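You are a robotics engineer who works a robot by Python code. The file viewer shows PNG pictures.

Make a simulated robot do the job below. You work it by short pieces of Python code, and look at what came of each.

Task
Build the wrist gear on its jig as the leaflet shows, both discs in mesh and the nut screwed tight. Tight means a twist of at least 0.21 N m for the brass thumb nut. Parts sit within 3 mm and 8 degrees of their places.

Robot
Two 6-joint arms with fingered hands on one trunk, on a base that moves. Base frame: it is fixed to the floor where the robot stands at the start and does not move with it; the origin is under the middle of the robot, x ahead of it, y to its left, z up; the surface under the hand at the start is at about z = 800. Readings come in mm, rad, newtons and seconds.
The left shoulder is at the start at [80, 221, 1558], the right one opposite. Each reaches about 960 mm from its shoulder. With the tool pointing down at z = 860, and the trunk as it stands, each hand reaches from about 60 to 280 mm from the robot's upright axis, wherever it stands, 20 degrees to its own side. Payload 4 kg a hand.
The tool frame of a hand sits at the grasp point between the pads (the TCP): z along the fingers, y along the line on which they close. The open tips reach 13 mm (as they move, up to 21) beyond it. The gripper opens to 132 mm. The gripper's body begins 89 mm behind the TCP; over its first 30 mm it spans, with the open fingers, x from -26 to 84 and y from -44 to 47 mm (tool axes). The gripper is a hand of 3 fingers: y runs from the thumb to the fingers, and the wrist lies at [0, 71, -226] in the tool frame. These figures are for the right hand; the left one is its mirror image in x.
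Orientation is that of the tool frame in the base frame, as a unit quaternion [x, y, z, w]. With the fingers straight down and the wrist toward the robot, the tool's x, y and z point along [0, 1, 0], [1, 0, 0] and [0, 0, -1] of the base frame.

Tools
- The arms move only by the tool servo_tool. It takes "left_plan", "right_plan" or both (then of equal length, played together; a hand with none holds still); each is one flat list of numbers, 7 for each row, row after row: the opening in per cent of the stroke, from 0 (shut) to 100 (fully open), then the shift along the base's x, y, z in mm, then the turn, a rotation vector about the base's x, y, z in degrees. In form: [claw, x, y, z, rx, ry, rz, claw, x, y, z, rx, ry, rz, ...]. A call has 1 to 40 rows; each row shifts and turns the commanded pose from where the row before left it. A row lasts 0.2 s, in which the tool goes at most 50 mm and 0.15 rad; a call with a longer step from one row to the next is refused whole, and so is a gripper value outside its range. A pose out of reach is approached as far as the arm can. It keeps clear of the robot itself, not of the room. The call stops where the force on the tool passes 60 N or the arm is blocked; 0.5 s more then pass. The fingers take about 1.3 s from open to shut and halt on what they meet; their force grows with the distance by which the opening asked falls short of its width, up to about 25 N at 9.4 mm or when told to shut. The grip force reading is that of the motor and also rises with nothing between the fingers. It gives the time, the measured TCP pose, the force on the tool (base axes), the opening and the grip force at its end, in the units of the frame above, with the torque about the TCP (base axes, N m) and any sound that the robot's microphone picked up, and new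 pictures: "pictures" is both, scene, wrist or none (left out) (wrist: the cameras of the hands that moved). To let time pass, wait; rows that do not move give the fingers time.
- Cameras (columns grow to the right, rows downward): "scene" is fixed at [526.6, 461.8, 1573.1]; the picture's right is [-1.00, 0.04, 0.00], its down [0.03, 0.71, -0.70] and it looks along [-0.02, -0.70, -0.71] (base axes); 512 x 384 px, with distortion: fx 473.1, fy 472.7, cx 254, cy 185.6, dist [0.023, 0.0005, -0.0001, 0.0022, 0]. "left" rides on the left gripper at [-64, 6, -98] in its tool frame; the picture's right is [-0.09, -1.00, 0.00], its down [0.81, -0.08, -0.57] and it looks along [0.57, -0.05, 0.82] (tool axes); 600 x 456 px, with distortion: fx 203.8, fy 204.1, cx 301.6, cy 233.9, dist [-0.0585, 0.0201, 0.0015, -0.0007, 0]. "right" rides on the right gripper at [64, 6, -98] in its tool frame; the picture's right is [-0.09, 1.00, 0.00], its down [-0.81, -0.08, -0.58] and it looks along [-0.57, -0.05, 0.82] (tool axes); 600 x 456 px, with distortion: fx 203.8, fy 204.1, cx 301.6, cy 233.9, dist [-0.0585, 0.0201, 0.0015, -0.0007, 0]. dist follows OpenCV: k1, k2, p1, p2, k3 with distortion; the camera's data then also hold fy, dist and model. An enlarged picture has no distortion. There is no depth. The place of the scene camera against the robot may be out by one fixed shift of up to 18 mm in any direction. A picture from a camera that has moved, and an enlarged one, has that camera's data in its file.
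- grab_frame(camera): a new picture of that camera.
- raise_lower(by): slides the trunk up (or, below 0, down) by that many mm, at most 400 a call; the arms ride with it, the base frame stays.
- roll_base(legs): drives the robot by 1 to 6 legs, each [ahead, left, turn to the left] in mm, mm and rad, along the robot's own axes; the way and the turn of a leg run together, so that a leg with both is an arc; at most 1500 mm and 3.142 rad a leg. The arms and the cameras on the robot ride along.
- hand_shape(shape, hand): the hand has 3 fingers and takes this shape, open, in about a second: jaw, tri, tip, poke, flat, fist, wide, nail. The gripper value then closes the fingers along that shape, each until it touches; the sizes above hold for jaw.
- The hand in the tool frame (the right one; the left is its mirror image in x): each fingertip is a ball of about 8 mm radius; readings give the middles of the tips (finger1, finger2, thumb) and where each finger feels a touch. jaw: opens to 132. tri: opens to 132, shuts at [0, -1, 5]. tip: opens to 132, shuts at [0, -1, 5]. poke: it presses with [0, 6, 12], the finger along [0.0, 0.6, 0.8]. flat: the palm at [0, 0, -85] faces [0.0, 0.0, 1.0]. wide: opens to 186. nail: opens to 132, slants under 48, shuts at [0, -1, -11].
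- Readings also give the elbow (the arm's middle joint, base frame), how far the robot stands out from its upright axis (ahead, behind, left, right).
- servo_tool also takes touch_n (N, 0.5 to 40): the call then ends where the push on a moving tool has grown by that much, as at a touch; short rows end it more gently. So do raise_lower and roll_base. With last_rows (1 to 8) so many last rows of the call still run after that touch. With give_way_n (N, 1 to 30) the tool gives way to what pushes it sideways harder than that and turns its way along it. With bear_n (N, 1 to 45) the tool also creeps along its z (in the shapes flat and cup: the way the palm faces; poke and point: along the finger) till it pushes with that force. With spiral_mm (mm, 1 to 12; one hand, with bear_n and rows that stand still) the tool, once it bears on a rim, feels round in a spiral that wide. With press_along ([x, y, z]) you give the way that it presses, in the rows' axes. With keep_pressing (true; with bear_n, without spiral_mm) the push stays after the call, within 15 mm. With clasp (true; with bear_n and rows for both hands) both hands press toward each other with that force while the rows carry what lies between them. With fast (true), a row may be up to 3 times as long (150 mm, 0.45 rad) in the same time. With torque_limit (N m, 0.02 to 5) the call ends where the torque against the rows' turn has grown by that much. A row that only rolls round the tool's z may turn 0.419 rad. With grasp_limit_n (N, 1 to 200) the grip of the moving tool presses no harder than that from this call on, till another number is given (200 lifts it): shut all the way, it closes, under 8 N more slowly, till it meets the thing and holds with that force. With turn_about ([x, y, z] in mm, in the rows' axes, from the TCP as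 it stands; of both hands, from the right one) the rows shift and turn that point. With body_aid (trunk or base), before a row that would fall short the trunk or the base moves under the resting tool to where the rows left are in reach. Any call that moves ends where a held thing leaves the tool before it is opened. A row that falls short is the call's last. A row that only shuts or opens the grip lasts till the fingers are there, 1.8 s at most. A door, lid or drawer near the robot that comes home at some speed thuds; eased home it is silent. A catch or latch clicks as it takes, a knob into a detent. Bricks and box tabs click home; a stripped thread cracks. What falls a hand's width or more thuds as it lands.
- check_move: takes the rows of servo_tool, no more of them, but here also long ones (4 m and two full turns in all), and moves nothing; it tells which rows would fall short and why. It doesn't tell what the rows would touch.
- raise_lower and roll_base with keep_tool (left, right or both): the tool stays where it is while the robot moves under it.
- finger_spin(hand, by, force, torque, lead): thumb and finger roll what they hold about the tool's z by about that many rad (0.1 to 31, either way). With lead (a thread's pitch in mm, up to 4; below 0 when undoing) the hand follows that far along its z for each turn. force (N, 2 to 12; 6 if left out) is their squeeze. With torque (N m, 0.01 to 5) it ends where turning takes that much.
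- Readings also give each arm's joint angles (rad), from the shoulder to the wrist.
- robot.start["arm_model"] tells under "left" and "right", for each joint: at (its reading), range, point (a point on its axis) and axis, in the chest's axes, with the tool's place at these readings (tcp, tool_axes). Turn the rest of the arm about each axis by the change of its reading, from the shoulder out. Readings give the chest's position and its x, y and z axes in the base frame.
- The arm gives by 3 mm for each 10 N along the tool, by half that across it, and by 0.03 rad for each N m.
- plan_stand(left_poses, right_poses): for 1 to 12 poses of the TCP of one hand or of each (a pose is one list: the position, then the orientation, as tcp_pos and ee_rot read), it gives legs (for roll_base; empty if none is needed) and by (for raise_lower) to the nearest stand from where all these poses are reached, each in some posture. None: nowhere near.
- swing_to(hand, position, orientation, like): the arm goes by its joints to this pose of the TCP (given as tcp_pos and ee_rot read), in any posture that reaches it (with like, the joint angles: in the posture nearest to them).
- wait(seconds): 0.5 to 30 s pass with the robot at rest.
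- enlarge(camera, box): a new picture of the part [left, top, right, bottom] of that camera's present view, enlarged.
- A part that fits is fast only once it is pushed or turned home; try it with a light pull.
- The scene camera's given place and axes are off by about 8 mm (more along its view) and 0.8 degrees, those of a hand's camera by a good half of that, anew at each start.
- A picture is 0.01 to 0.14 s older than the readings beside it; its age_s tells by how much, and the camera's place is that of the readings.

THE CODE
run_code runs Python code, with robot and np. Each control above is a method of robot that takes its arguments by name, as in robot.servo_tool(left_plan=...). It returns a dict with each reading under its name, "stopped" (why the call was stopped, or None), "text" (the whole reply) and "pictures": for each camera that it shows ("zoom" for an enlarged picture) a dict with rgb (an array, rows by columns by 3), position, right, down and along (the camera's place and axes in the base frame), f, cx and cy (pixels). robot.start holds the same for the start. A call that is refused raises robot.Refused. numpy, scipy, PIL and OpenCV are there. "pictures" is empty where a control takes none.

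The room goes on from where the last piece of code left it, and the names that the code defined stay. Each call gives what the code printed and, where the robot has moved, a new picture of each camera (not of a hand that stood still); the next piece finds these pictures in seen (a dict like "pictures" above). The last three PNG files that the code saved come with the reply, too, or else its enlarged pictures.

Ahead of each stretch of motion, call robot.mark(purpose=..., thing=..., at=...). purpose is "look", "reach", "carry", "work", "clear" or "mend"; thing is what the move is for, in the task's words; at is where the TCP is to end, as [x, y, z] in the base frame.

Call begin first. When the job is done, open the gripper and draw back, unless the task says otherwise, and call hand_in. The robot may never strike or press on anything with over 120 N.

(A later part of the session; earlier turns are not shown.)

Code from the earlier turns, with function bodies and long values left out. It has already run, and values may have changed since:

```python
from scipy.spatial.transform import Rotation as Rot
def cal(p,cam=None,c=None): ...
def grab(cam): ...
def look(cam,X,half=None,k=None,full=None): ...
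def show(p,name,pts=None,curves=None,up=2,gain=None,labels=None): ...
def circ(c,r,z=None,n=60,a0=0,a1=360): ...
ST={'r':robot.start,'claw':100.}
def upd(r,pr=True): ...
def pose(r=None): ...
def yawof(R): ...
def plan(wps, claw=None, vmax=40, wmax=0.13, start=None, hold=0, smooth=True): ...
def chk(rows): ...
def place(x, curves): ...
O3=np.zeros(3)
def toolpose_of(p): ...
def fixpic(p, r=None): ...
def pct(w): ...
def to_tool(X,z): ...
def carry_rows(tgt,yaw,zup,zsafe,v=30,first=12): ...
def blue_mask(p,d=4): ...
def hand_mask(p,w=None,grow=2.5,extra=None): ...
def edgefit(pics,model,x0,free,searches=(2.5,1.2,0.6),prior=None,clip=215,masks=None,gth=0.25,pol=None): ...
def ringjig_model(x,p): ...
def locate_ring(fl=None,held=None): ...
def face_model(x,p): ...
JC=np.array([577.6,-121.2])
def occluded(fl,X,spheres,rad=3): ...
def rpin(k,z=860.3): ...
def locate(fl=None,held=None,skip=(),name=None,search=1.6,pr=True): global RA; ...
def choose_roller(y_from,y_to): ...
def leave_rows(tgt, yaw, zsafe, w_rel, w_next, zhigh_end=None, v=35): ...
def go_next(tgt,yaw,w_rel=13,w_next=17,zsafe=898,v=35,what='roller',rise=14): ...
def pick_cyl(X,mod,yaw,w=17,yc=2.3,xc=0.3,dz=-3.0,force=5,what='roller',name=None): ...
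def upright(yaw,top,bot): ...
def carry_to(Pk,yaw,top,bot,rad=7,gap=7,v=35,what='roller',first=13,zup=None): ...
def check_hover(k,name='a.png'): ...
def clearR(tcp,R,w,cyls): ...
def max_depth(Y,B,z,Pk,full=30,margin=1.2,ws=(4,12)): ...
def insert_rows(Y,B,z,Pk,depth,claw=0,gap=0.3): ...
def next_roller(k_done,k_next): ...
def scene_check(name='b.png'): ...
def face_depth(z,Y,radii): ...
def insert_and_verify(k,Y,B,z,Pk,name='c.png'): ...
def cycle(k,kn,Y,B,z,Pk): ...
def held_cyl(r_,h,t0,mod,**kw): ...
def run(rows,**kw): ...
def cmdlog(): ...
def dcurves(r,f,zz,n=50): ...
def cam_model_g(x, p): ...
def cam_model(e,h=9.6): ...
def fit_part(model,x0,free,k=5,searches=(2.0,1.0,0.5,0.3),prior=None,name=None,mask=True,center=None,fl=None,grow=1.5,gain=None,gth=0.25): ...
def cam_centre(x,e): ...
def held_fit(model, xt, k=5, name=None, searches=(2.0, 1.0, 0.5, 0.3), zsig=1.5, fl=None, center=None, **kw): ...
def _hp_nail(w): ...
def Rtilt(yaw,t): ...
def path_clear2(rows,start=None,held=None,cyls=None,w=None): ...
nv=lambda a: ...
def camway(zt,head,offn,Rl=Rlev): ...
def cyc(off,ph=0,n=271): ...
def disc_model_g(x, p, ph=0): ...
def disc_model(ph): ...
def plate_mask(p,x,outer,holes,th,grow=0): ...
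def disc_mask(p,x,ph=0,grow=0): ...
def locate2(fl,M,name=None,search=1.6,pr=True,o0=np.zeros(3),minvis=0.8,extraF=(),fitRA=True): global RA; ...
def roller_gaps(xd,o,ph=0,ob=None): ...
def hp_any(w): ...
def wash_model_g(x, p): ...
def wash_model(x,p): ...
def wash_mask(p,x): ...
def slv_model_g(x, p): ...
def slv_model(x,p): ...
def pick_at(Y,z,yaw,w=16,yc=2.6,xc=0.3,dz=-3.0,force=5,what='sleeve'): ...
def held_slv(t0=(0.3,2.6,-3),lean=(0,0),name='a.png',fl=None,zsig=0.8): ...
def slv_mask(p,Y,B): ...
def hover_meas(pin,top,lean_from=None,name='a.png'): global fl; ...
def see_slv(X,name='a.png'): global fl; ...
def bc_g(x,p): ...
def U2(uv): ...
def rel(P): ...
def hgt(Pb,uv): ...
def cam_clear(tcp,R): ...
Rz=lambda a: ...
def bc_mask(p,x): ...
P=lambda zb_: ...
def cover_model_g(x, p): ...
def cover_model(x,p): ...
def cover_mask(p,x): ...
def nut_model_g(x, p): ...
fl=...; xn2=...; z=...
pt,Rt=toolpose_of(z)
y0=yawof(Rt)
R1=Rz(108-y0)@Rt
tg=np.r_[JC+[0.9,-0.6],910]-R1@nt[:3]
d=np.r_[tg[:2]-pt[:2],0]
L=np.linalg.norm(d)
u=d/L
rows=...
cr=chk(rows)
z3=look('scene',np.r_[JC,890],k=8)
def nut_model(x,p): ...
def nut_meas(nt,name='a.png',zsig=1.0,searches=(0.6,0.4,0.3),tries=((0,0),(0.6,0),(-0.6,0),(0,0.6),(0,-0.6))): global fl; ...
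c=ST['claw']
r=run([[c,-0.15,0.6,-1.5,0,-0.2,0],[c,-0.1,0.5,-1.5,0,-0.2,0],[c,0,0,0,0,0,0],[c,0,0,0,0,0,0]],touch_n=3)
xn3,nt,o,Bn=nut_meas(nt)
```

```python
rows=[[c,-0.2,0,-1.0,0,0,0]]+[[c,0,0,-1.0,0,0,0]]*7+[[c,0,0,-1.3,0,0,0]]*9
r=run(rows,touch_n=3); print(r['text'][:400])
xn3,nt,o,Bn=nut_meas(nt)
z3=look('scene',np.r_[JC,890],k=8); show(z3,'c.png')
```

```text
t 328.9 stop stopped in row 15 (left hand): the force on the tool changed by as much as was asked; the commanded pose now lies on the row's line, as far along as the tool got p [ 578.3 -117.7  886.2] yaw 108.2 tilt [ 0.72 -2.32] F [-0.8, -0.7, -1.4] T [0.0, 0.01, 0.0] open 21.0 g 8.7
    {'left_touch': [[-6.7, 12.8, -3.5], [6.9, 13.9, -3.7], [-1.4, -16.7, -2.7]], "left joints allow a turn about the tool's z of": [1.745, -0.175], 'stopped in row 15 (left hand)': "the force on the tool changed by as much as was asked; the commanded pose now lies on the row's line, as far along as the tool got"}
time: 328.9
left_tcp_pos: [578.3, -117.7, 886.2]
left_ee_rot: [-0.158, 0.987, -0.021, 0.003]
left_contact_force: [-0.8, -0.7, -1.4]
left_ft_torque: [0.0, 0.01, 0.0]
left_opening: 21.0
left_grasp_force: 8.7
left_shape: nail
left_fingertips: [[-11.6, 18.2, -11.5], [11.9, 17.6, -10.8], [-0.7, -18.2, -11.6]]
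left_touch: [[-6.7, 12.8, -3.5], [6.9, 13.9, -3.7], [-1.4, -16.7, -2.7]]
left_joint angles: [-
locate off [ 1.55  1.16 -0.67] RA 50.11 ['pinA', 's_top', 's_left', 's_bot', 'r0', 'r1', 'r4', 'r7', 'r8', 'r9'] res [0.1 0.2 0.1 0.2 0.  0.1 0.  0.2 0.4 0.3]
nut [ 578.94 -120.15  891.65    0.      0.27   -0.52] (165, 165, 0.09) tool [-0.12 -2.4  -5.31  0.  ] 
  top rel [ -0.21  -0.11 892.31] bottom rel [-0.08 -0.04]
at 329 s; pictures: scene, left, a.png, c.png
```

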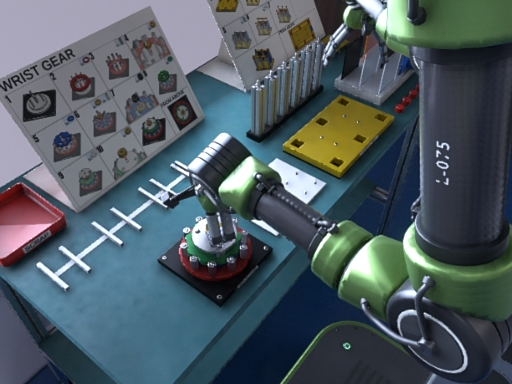

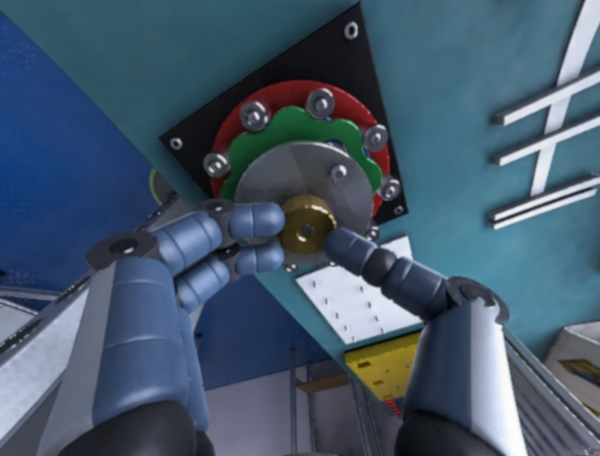

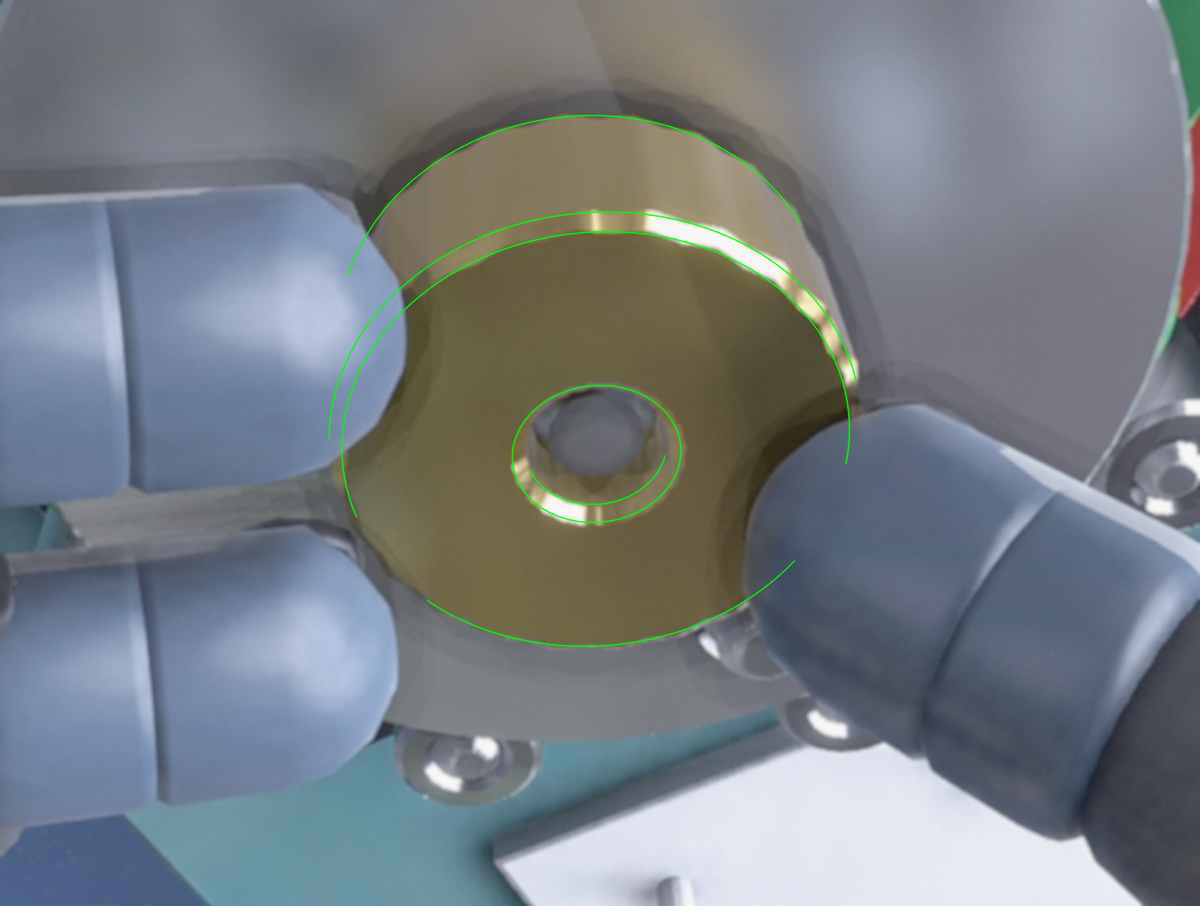

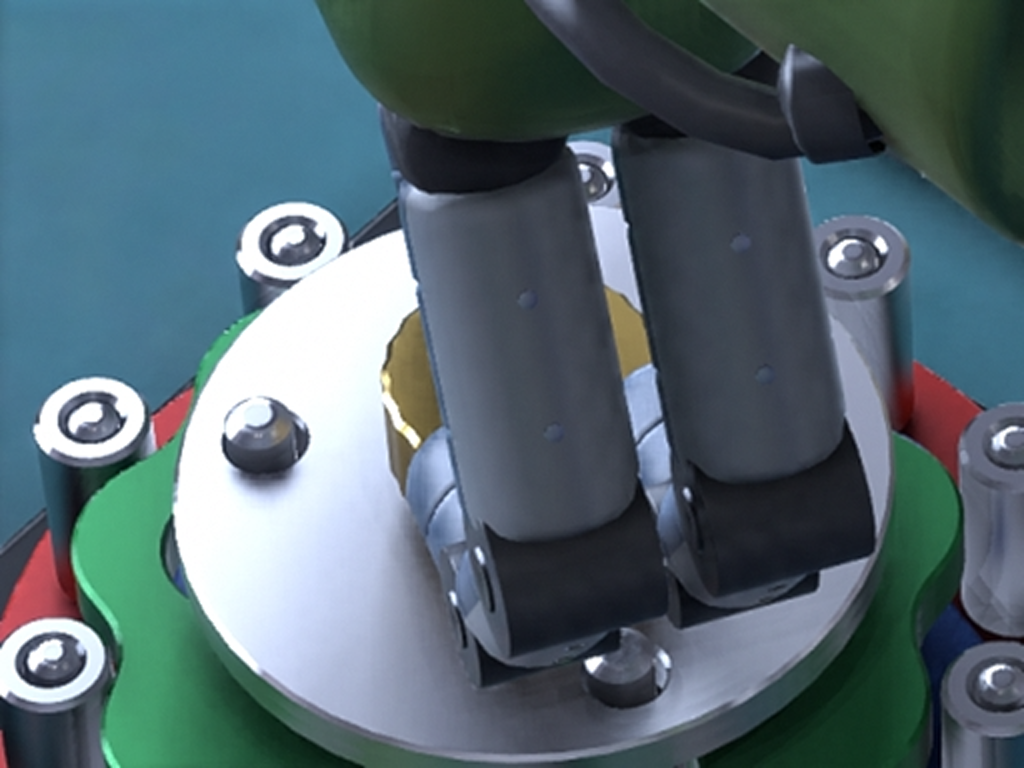

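```python
p,R=pose()
robot.mark(purpose='work',thing='brass thumb nut',at=[float(p[0]),float(p[1]),float(p[2]-4.4)])
NH=[(0,892.3)]
r=robot.finger_spin(hand='left',by=6.3,force=6,lead=1.25); upd(r); print(r['text'][:700]); print(r['left_fingertips'])
def nut_on(name='a.png',z0=891):
    global fl
    fl=fixpic(grab('left')); o=locate2(fl,plate_mask(fl,np.r_[JC+[1.4,0.8],z0,0,0,0],circ(O3,17,0),[],14),search=2.5); best=None
    for dz in (0,0.8,-0.8,1.6,-1.6):
        X0=np.r_[JC,z0+dz]+o
        x,info,z=fit_part(nut_model,[*X0,0,0,0],[0,1,2,4,5],k=4.5,fl=fl,gth=0.1,searches=(0.6,0.4,0.3),prior=lambda x:[(x[0]-X0[0])/0.3,(x[1]-X0[1])/0.3,x[4]/2,x[5]/2],center=np.r_[JC,z0]+o)
        if best is None or info[0]>best[1][0]: best=(x,info,z)
    x,info,z=best; show(z,name,curves=nut_model(x,z),gain=0.6)
    print('nut rel',x[:3]-o-np.r_[JC,0],'tilt',x[4:6],info,'tool',to_tool(x[:3],z)); return x,o,z
xn4,o,z=nut_on(z0=891.2)
z3=look('scene',np.r_[JC,890],k=8); show(z3,'c.png')
```

```text
t 381.7 stop None p [ 580.8 -117.7  886.2] yaw 26.8 tilt [ 1.5  -2.81] F [0.9, 0.0, -0.1] T [0.01, 0.02, -0.02] open 29.0 g 0.1
    {'left_mean force': [-0.33, -0.07, 0.49], 'right_mean force': [0.11, -0.29, -0.01], 'fingers rolled': 6.301, 'strokes': 7}
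time: 381.7
left_tcp_pos: [580.8, -117.7, 886.2]
left_ee_rot: [0.524, 0.851, -0.014, 0.024]
left_contact_force: [0.9, 0.0, -0.1]
left_mean force: [-0.33, -0.07, 0.49]
left_ft_torque: [0.01, 0.02, -0.02]
left_opening: 29.0
left_grasp_force: 0.1
left_shape: nail
left_fingertips: [[-12.6, 22.6, -11.7], [11.9, 21.9, -11.1], [0.5, -22.8, -12.2]]
left_joint angles: [0.014, -0.216, 0.0, 1.838, 0.677, -1.824, 1.251]
left_elbow: [370.7, 147.8, 1132.6]
right_tcp_pos: [232.0, -620.2, 942.0]
right_ee_rot: [0.7, 0.714, 0.0, -0.001]
right_contact_force: [-0.5, 0.1, 0.4]
right_mean force: [0.11, -0.29, -0.01]
right_ft_torque: [-0.03, 0.05, 0.02]
right_opening: 131.8
right_grasp_force: 0.1
right_shape: jaw

[[-12.6, 22.6, -11.7], [11.9, 21.9, -11.1], [0.5, -22.8, -12.2]]
locate off [-0.24  1.04 -0.48] RA 50.03 ['pinB', 'pinA', 'pinC', 's_top', 's_left', 's_right', 'r2', 'r4', 'r5', 'r6', 'r7', 'r8', 'r9'] res [0.1 0.1 0.2 0.3 0.3 0.2 0.3 0.4 0.5 0.5 0.3 0.8 0.3]
nut rel [  0.03   0.08 891.51] tilt [ 0.04 -0.44] (179, 179, 0.09) tool [-1.28 -3.18 -4.65]
at 382 s; pictures: scene, left, a.png, c.png
```

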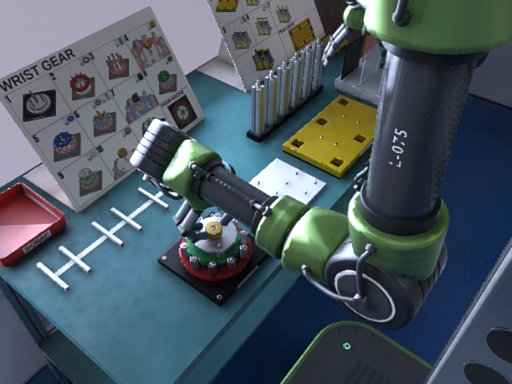

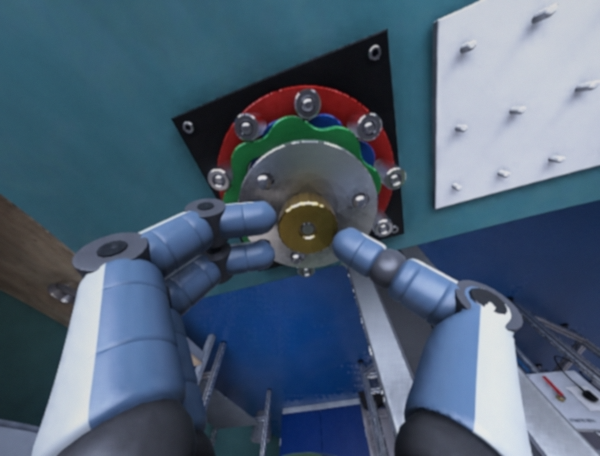

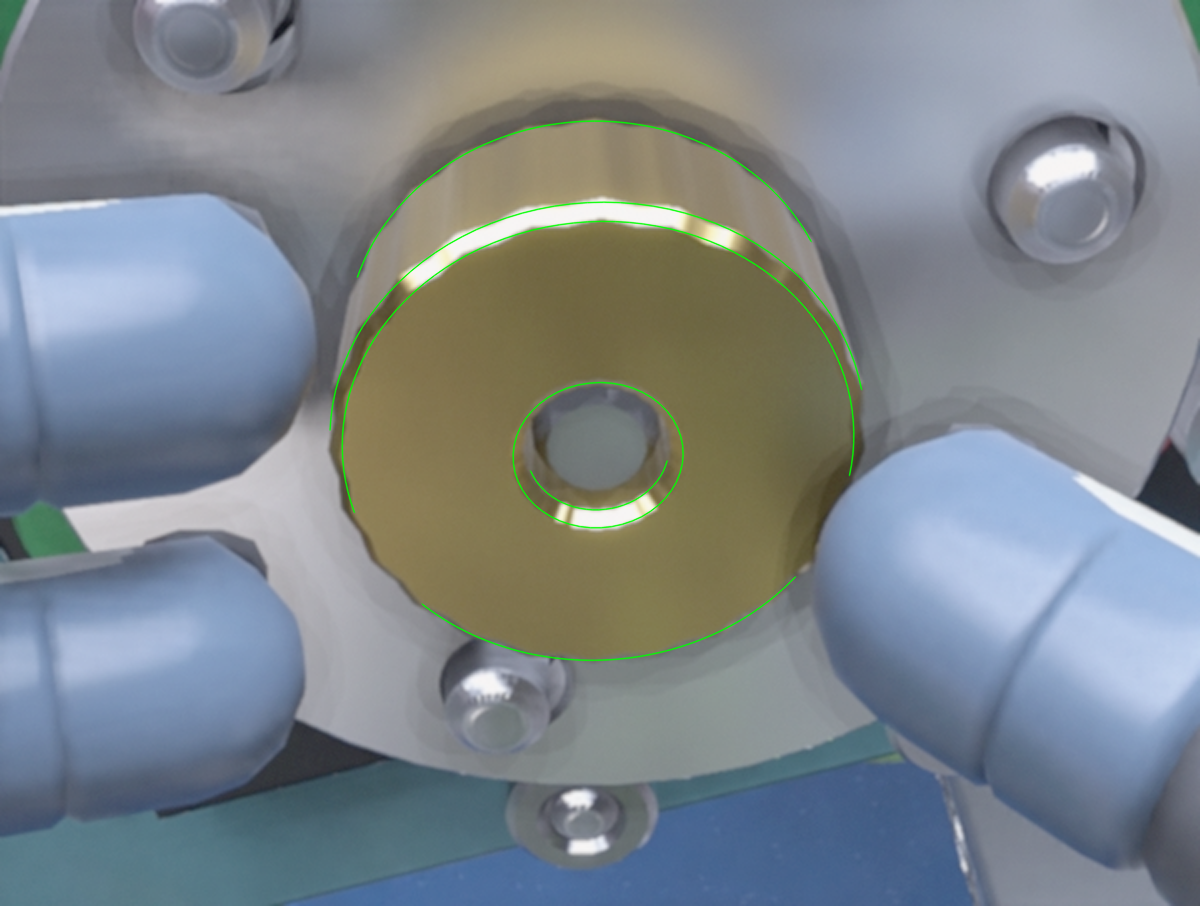

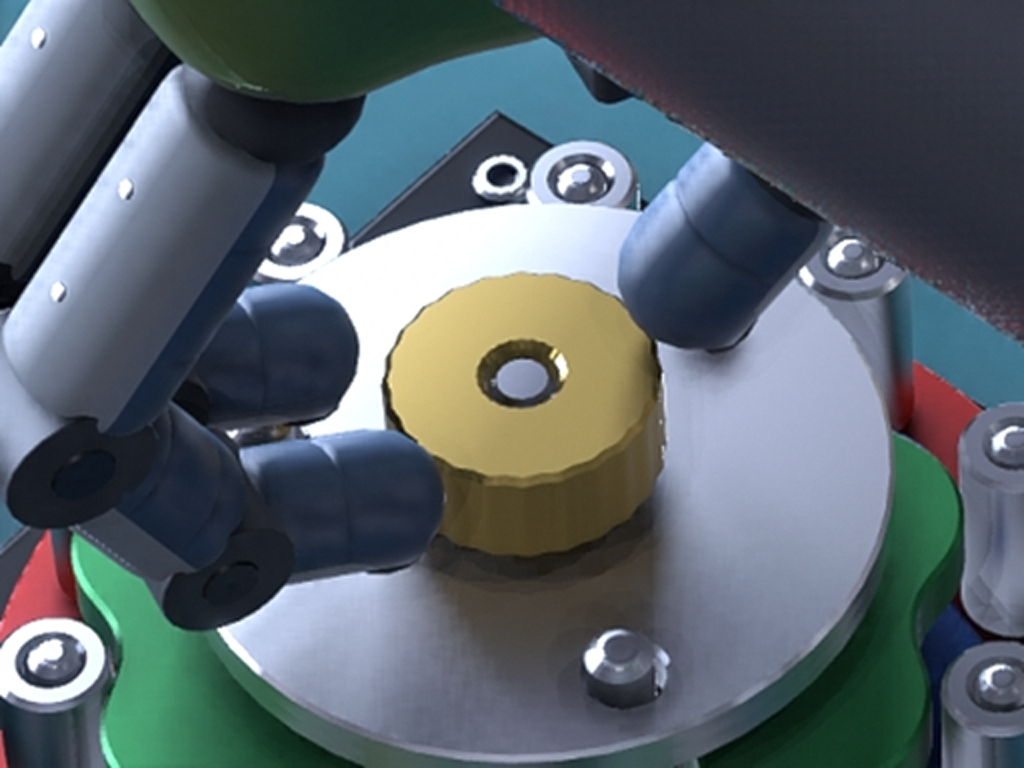

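```python
NT=np.array([-0.12,-2.4,-5.9]); TL=2.2; PITCH=1.25
def nut_quick(z0):
    global fl
    fl=fixpic(grab('left')); o=locate2(fl,plate_mask(fl,np.r_[JC+[0.7,0.8],z0,0,0,0],circ(O3,17,0),[],14),search=2.5,pr=False); best=None
    for dz in (0,0.7,-0.7):
        X0=np.r_[JC,z0+dz]+o
        x,info,z=fit_part(nut_model,[*X0,0,0,0],[0,1,2],k=4.5,fl=fl,gth=0.1,searches=(0.6,0.4,0.3),prior=lambda x:[(x[0]-X0[0])/0.3,(x[1]-X0[1])/0.3],center=np.r_[JC,z0]+o)
        if best is None or info[0]>best[1][0]: best=(x,info,z)
    x,info,z=best; t=to_tool(x[:3],z); print('  nut top %.2f'%(x[2]-o[2]),'o',o,info,'tool',t); return x,o,z,t
def arc(pt,Rt,A0,A1,y1,claw,n,tl=TL,nt0=None,nt1=NT):
    # turn about the nut's axis; the axis goes from A0 to A1 (as read), the nut from nt0 to nt1 in the tool frame
    y0=yawof(Rt); nt0=(A0-pt)@Rt if nt0 is None else nt0
    w=np.ones(n); w[0]=w[-1]=0.6; s=np.cumsum(w)/w.sum(); E=Rot.from_matrix(Rt@Rtilt(y0,tl).T).as_rotvec()
    rows=[]; p,R=pt,Rt
    for si in s:
        k=min(1,si*2.5); Rn=Rot.from_rotvec(E*(1-k)).as_matrix()@Rtilt(y0+(y1-y0)*si,tl); pn=A0+(A1-A0)*si-Rn@(nt0+(nt1-nt0)*k)
        rows.append([claw,*(pn-p),*np.degrees(Rot.from_matrix(Rn@R.T).as_rotvec())]); p,R=pn,Rn
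    return np.array(rows)
ZN=891.6; DO=np.array([1.6,-0.2,0.0])
x,o,z,t=nut_quick(ZN); pt,Rt=toolpose_of(z)
rows=arc(pt,Rt,x[:3],x[:3]+DO,116,pct(29),12); cr=chk(rows)
r=run(np.vstack([rows,[[pct(29),0,0,0,0,0,0]]]),touch_n=None) if False else run(np.vstack([rows,[[pct(29),0,0,0,0,0,0]]]))
x,o,z,t=nut_quick(ZN); show(z,'a.png',curves=nut_model(x,z),gain=0.6); print(r['left_joint angles'])
```

```text
nut top 891.46 o [-0.24  1.05 -0.49] (173, 174, 0.088) tool [-1.26 -3.14 -4.59]
every row is in reach
left fingertips at the last pose, as now bent (base frame): [[578.0, -93.0, 896.0], [557.0, -103.0, 896.0], [587.0, -138.0, 898.0]]
t 384.8 stop None p [ 577.5 -117.2  885.6] yaw 115.9 tilt [ 0.85 -2.16] F [-0.1, -0.3, 0.1] T [0.01, -0.02, 0.02] open 29.0 g 0.1
    {"left joints allow a turn about the tool's z of": [1.745, 0.0]}
  nut top 891.26 o [1.94 0.79 0.1 ] (187, 188, 0.108) tool [ 0.79 -3.75 -5.11]
[-0.166, -0.447, 0.0, 1.998, 0.218, -0.84, 2.817]
at 385 s; pictures: scene, left, a.png
```

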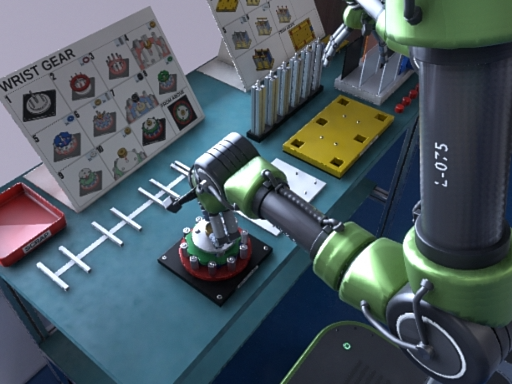

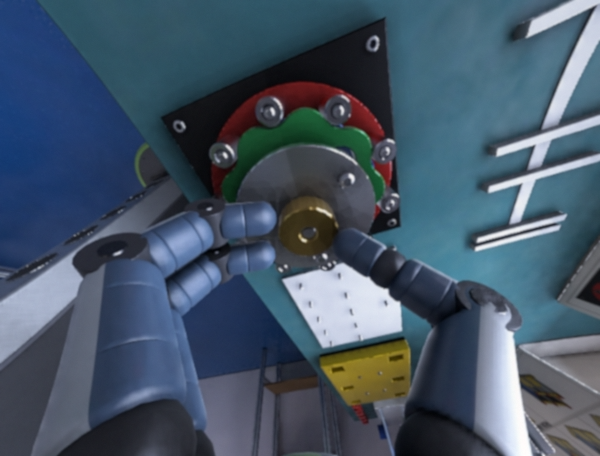

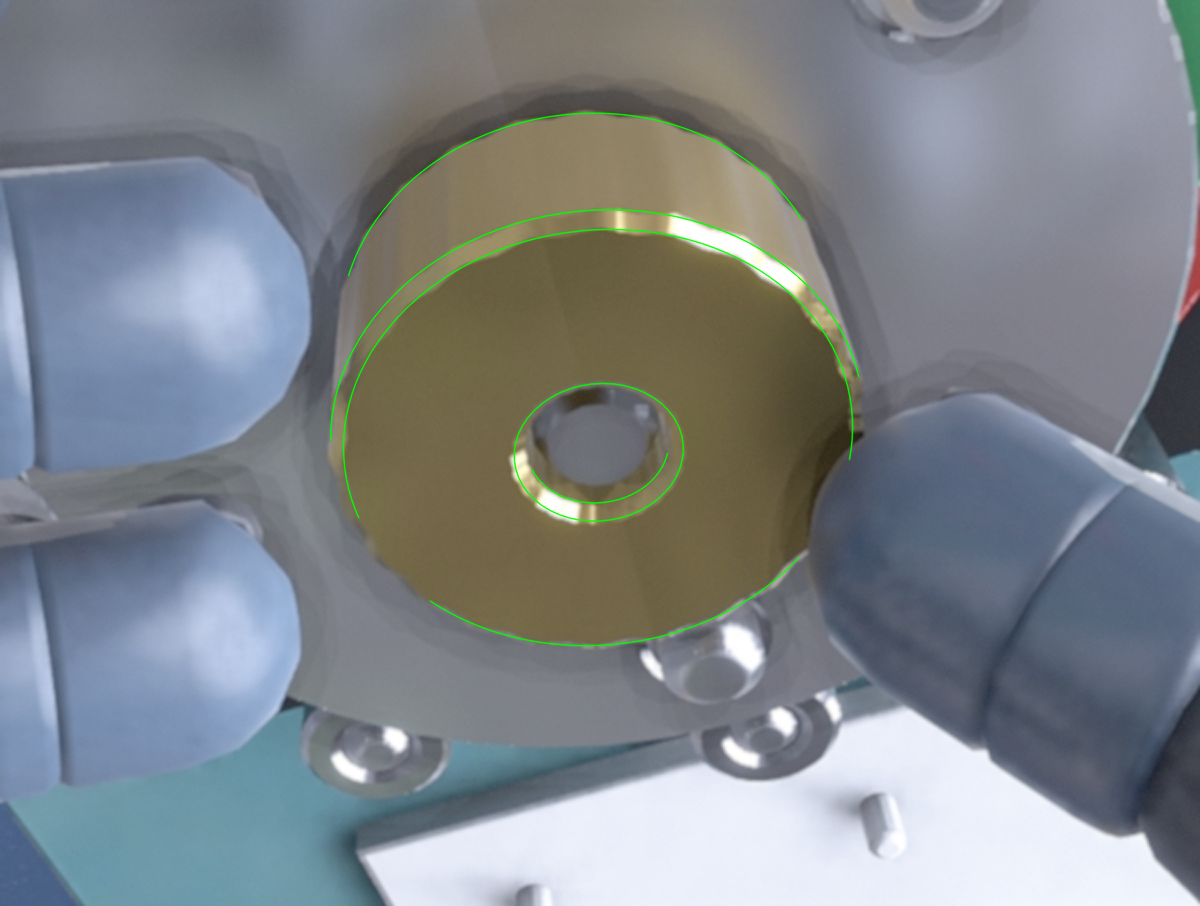

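```python
def arc_cmd(y0,y1,dA,claw,n=12,front=False):
    w=np.ones(n); w[0]=w[-1]=0.6; s=np.cumsum(w)/w.sum(); R=Rtilt(y0,TL); p=-R@NT; rows=[]
    for si in s:
        Rn=Rtilt(y0+(y1-y0)*si,TL); pn=np.array(dA)*si-Rn@NT
        rows.append([claw,*(pn-p),*np.degrees(Rot.from_matrix(Rn@R.T).as_rotvec())]); p,R=pn,Rn
    return np.array(rows)
pt,Rt=toolpose_of(z); e=Rt@(t-NT); print('err',e)
r=run([[pct(25),*(0.7*e),0,0,0],[pct(6),0,0,0,0,0,0]],grasp_limit_n=8)
DA=np.array([-2.0,0.3,-96/360*PITCH])
r=run(arc_cmd(116,20,DA,pct(6)),torque_limit=0.14); print(r['left_joint angles'])
if r['stopped'] is None:
    r=run([[pct(28),0,0,0,0,0,0]]); ZN-=96/360*PITCH
x,o,z,t=nut_quick(ZN); show(z,'a.png',curves=nut_model(x,z),gain=0.6)
```

```text
err [-0.21 -1.63 -0.73]
t 386.2 stop None p [ 576.  -119.7  885.4] yaw 115.9 tilt [ 0.85 -2.16] F [-0.7, -0.6, 0.7] T [-0.01, -0.03, 0.02] open 20.9 g 5.0
    {'left_touch': [[-7.0, 13.4, -5.1], [7.4, 12.2, -4.0], [-1.3, -17.1, -3.1]], "left joints allow a turn about the tool's z of": [1.92, 0.0]}
t 389.1 stop None p [ 578.3 -119.   886. ] yaw 20.0 tilt [-2.05 -0.53] F [2.7, 5.0, 1.9] T [0.01, -0.05, 0.08] open 20.5 g 8.0
    {'left_touch': [[-7.5, 13.8, -2.7], [7.4, 13.7, -4.4], [-0.8, -16.4, -3.1]], "left joints allow a turn about the tool's z of": [0.0, -1.745]}
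[0.003, -0.152, 0.0, 1.77, 0.677, -1.943, 1.204]
t 390.6 stop None p [ 578.6 -119.5  885.6] yaw 20.0 tilt [-2.02 -0.69] F [-0.1, -1.2, 0.0] T [0.0, -0.01, 0.0] open 27.6 g 0.0
    {'left_mean force': [1.05, 2.02, 0.88], 'right_mean force': [-0.05, 0.21, -0.02], "left joints allow a turn about the tool's z of": [0.0, -1.745]}
  nut top 891.24 o [-0.18  1.03 -0.27] (170, 171, 0.084) tool [ 0.01 -0.86 -5.16]
at 391 s; pictures: scene, left, a.png
```

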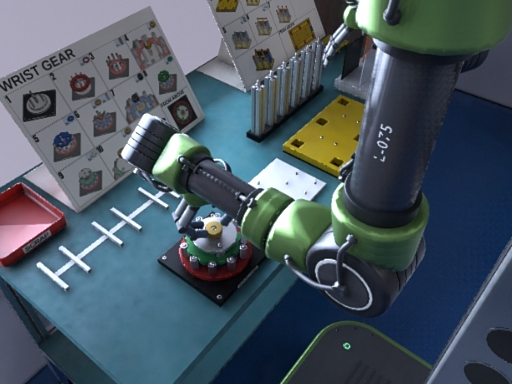

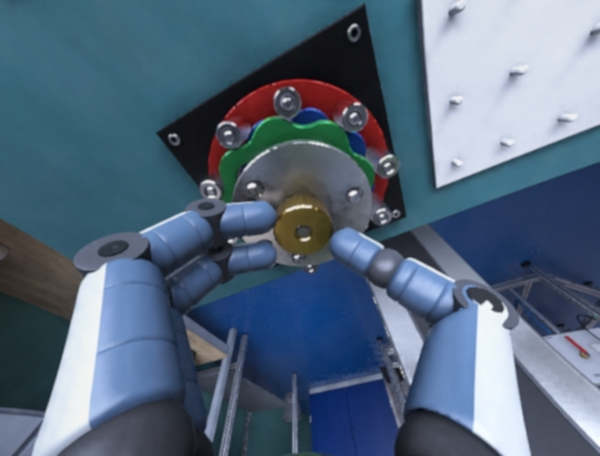

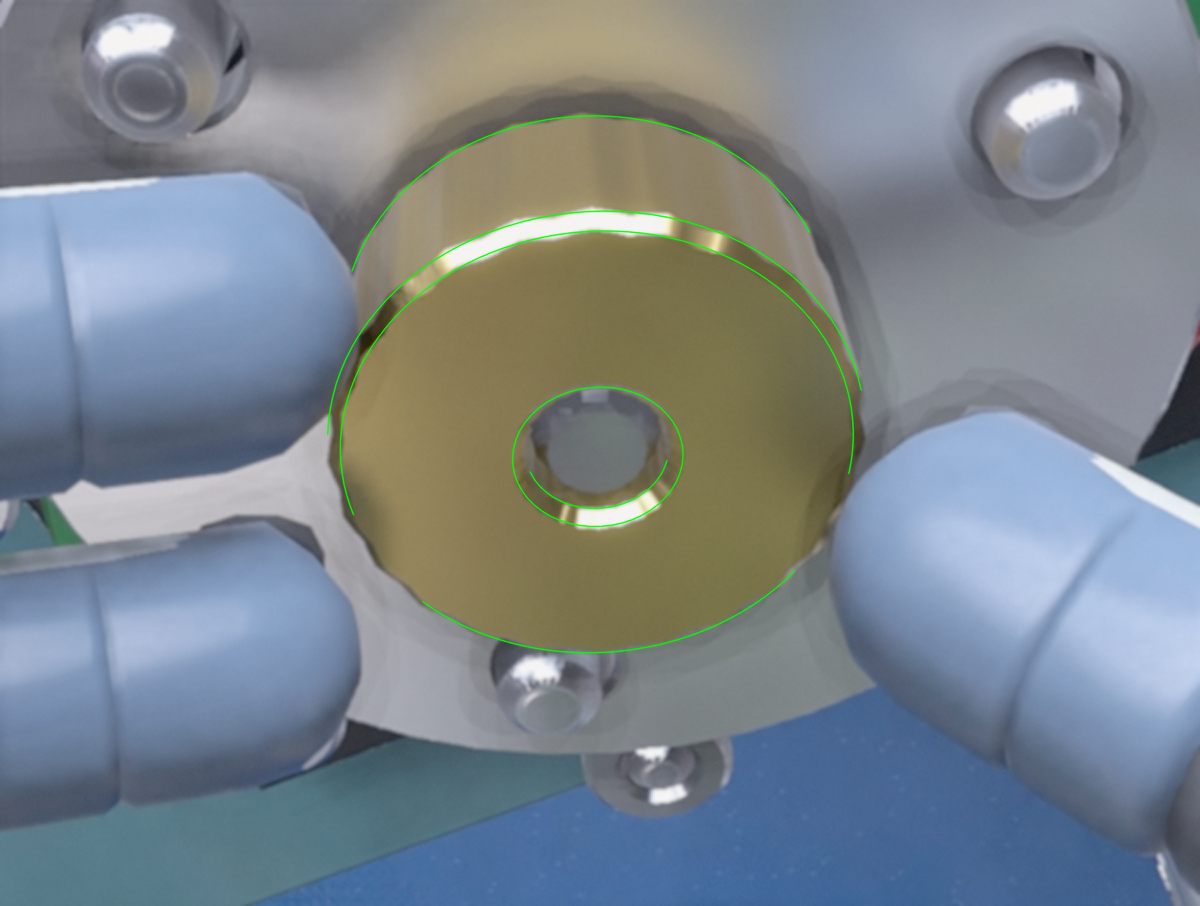

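```python
SS=dict(As=np.zeros(3),Ae=np.array([-1.0,1.1,0.]),cur=np.array([-2.0,0.3,0.]),yaw=20,n=1)   # commanded axis points, relative
def stroke(y_end=20,lim=0.16,force=8):
    global ZN,x,o,z,t
    rows=arc_cmd(SS['yaw'],116,SS['As']-SS['cur'],pct(28)); r=run(rows); SS['cur']=SS['As'].copy(); SS['yaw']=116
    x,o,z,t=nut_quick(ZN); pt,Rt=toolpose_of(z); e=Rt@(t-NT)
    pre=[]
    if np.linalg.norm(e[:2])>1.6 or abs(e[2])>1.0:
        pre=[[pct(25),*(0.6*e),0,0,0]]; SS['As']=SS['As']+0.6*e; SS['cur']=SS['As'].copy()
    else: SS['As']=SS['As']+0.4*e
    r=run(pre+[[pct(6),0,0,0,0,0,0]],grasp_limit_n=force)
    dz=np.array([0,0,-(116-y_end)/360*PITCH])
    r=run(arc_cmd(116,y_end,SS['Ae']+dz-SS['cur'],pct(6)),torque_limit=lim); SS['n']+=1
    if r['stopped'] is not None: return r
    SS['cur']=SS['Ae']+dz; SS['yaw']=y_end; SS['As']=SS['As']+dz; SS['Ae']=SS['Ae']+dz; F=np.array(r['left_contact_force'])
    if abs(r['left_ft_torque'][2])>0.14: return r
    r=run([[pct(28),0,0,0,0,0,0]]); ZN+=dz[2]
    x,o,z,t=nut_quick(ZN); pt,Rt=toolpose_of(z); e=Rt@(t-NT); SS['Ae']=SS['Ae']+0.4*e
    ZN=0.6*ZN+0.4*(x[2]-o[2]); print('stroke',SS['n'],'ZN %.2f'%ZN,'As',SS['As'],'Ae',SS['Ae'])
    return None
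ZN=891.2
for i in range(4):
    res=stroke()
    if res is not None: break
show(z,'a.png',curves=nut_model(x,z),gain=0.6)
```

```text
t 393.6 stop None p [ 578.6 -119.9  885.2] yaw 115.9 tilt [ 1.16 -1.97] F [0.4, -0.2, 0.1] T [0.0, 0.02, -0.01] open 27.3 g 0.1
    {"left joints allow a turn about the tool's z of": [1.745, 0.0]}
  nut top 890.62 o [ 1.48  0.01 -0.44] (176, 179, 0.098) tool [ 0.45 -1.66 -5.01]
t 394.6 stop None p [ 578.4 -119.4  885.4] yaw 115.9 tilt [ 1.02 -1.88] F [-0.3, 0.3, 1.6] T [0.0, 0.02, 0.03] open 19.9 g 8.1
    {'left_mean force': [-0.08, 0.34, 0.86], 'left_touch': [[-7.2, 13.6, -3.2], [7.1, 13.0, -3.8], [0.9, -17.0, -2.3]], 'right_mean force': [-0.12, 0.04, -0.26], "left joints allow a turn about the tool's z of": [1.745, 0.0]}
t 397.6 stop None p [ 579.4 -118.9  886. ] yaw 20.0 tilt [-1.96 -1.01] F [-0.4, -2.2, -0.4] T [-0.03, 0.01, 0.05] open 20.0 g 8.2
    {'left_touch': [[-6.8, 12.9, -2.9], [6.6, 12.7, -3.1], [1.0, -16.9, -2.2]], "left joints allow a turn about the tool's z of": [0.0, -1.745]}
t 398.5 stop None p [ 579.3 -118.6  886.1] yaw 20.0 tilt [-1.96 -1.01] F [-0.9, 0.0, -1.0] T [-0.01, -0.01, 0.01] open 27.9 g 0.0
    {'left_mean force': [-0.45, -0.71, -0.41], 'right_mean force': [0.02, 0.16, -0.31], "left joints allow a turn about the tool's z of": [0.0, -1.745]}
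  nut top 891.06 o [-0.78  0.65 -0.16] (179, 179, 0.086) tool [-0.18 -2.72 -4.98]
stroke 2 ZN 890.94 As [-0.33  0.15 -0.7 ] Ae [-1.12  1.03 -0.7 ]
t 401.6 stop None p [ 577.6 -119.1  886.6] yaw 115.9 tilt [ 1.07 -2.11] F [0.2, -0.3, 0.4] T [-0.01, -0.04, -0.03] open 28.1 g 0.1
    {"left joints allow a turn about the tool's z of": [1.745, 0.0]}
  nut top 890.35 o [1.38 0.38 0.21] (203, 204, 0.104) tool [-0.03 -1.67 -4.21]
t 402.7 stop None p [ 577.  -119.3  884.2] yaw 116.0 tilt [ 1.1  -2.22] F [-0.5, -0.8, 0.8] T [-0.03, 0.03, 0.0] open 21.0 g 8.1
    {'left_touch': [[-7.1, 13.3, -3.7], [7.4, 12.1, -3.9], [-1.5, -17.1, -2.9]], "left joints allow a turn about the tool's z of": [1.92, 0.0]}
t 405.8 stop None p [ 580.8 -119.   884.6] yaw 20.0 tilt [-2.02 -0.68] F [-1.5, 0.8, 0.6] T [0.0, -0.01, 0.01] open 20.0 g 8.2
    {'left_touch': [[-6.6, 13.1, -2.5], [6.8, 13.1, -3.8], [-2.0, -17.2, -2.4]], "left joints allow a turn about the tool's z of": [0.0, -1.745]}
t 406.8 stop None p [ 578.9 -118.7  884.3] yaw 20.0 tilt [-2.02 -0.68] F [0.1, 0.2, 0.3] T [0.0, 0.01, 0.05] open 27.1 g 0.0
    {'left_mean force': [-0.54, 0.12, -0.28], 'right_mean force': [-0.12, -0.05, -0.14], "left joints allow a turn about the tool's z of": [0.0, -1.745]}
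  nut top 890.46 o [-1.18  1.18  0.06] (200, 201, 0.089) tool [ 0.07 -2.92 -4.65]
stroke 3 ZN 890.55 As [-0.55  0.49 -2.06] Ae [-1.36  1.02 -1.52]
t 409.9 stop None p [ 576.2 -119.6  884. ] yaw 116.0 tilt [ 1.38 -1.91] F [-0.3, -0.1, 0.0] T [-0.01, 0.01, -0.04] open 27.6 g 0.1
    {"left joints allow a turn about the tool's z of": [1.92, 0.0]}
  nut top 890.12 o [ 0.87  0.4  -1.09] (180, 180, 0.107) tool [ 0.32 -1.96 -5.52]
t 411.0 stop None p [ 575.7 -119.3  884.4] yaw 116.0 tilt [ 1.38 -1.91] F [0.0, 0.4, 1.6] T [-0.03, -0.03, -0.02] open 20.3 g 7.9
    {'left_mean force': [-0.18, -0.25, 1.38], 'left_touch': [[-7.0, 12.8, -4.7], [8.0, 12.5, -3.2], [-0.7, -16.0, -3.7]], 'right_mean force': [0.07, 0.03, 0.03], "left joints allow a turn about the tool's z of": [1.92, 0.0]}
t 414.0 stop None p [ 579.4 -118.8  884.6] yaw 20.0 tilt [-2.18 -0.71] F [0.5, -0.9, 3.1] T [0.0, 0.01, 0.03] open 20.3 g 8.4
    {'left_touch': [[-7.4, 13.2, -3.2], [6.8, 12.5, -2.4], [-0.3, -17.3, -3.0]], "left joints allow a turn about the tool's z of": [0.0, -1.745]}
t 415.0 stop None p [ 579.6 -117.8  883.9] yaw 20.2 tilt [-2.02 -0.69] F [0.4, 0.1, -0.5] T [-0.02, -0.01, 0.01] open 27.9 g 0.1
    {'left_mean force': [0.54, -0.17, 1.55], 'right_mean force': [0.01, -0.38, -0.22], "left joints allow a turn about the tool's z of": [0.0, -1.745]}
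  nut top 890.15 o [-0.78  1.15 -0.11] (197, 197, 0.087) tool [-0.3  -2.72 -6.92]
stroke 4 ZN 890.19 As [-0.79  0.56 -2.56] Ae [-1.44  0.91 -1.44]
t 418.1 stop None p [ 576.5 -119.2  881.9] yaw 116.0 tilt [ 1.19 -2.08] F [0.0, -0.5, 0.6] T [-0.02, 0.01, -0.01] open 27.1 g 0.1
    {"left joints allow a turn about the tool's z of": [1.92, 0.0]}
  nut top 890.29 o [ 1.54  0.44 -1.41] (169, 176, 0.089) tool [-0.82 -3.42 -6.7 ]
t 419.0 stop None p [ 576.3 -119.5  884.5] yaw 116.1 tilt [ 1.19 -2.08] F [2.2, 0.1, 1.8] T [-0.03, -0.01, 0.03] open 19.5 g 8.3
    {'left_mean force': [1.33, -0.23, 1.67], 'left_touch': [[-6.3, 12.9, -2.8], [7.0, 12.5, -1.9], [-0.1, -17.1, -1.8]], 'right_mean force': [-0.01, 0.11, 0.02], "left joints allow a turn about the tool's z of": [1.92, 0.0]}
t 422.0 stop None p [ 579.7 -117.8  884.4] yaw 20.2 tilt [-2.24 -0.81] F [2.5, -0.1, -1.5] T [-0.01, -0.06, 0.06] open 19.6 g 8.1
    {'left_touch': [[-7.8, 14.1, -3.4], [7.0, 13.0, -3.4], [-0.2, -17.1, -2.2]], "left joints allow a turn about the tool's z of": [0.0, -1.745]}
t 423.0 stop None p [ 579.  -118.7  884.4] yaw 20.2 tilt [-2.24 -0.81] F [-0.5, 0.7, 0.1] T [-0.01, -0.05, -0.01] open 27.6 g 0.1
    {'left_mean force': [1.3, -0.31, -0.54], 'right_mean force': [0.01, 0.14, -0.18], "left joints allow a turn about the tool's z of": [0.0, -1.745]}
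  nut top 889.89 o [ 0.44  0.06 -0.68] (196, 197, 0.089) tool [-1.09 -1.41 -4.75]
stroke 5 ZN 889.87 As [-0.36  0.33 -2.56] Ae [-0.96  0.68 -2.25]
at 423 s; pictures: scene, a.png
```

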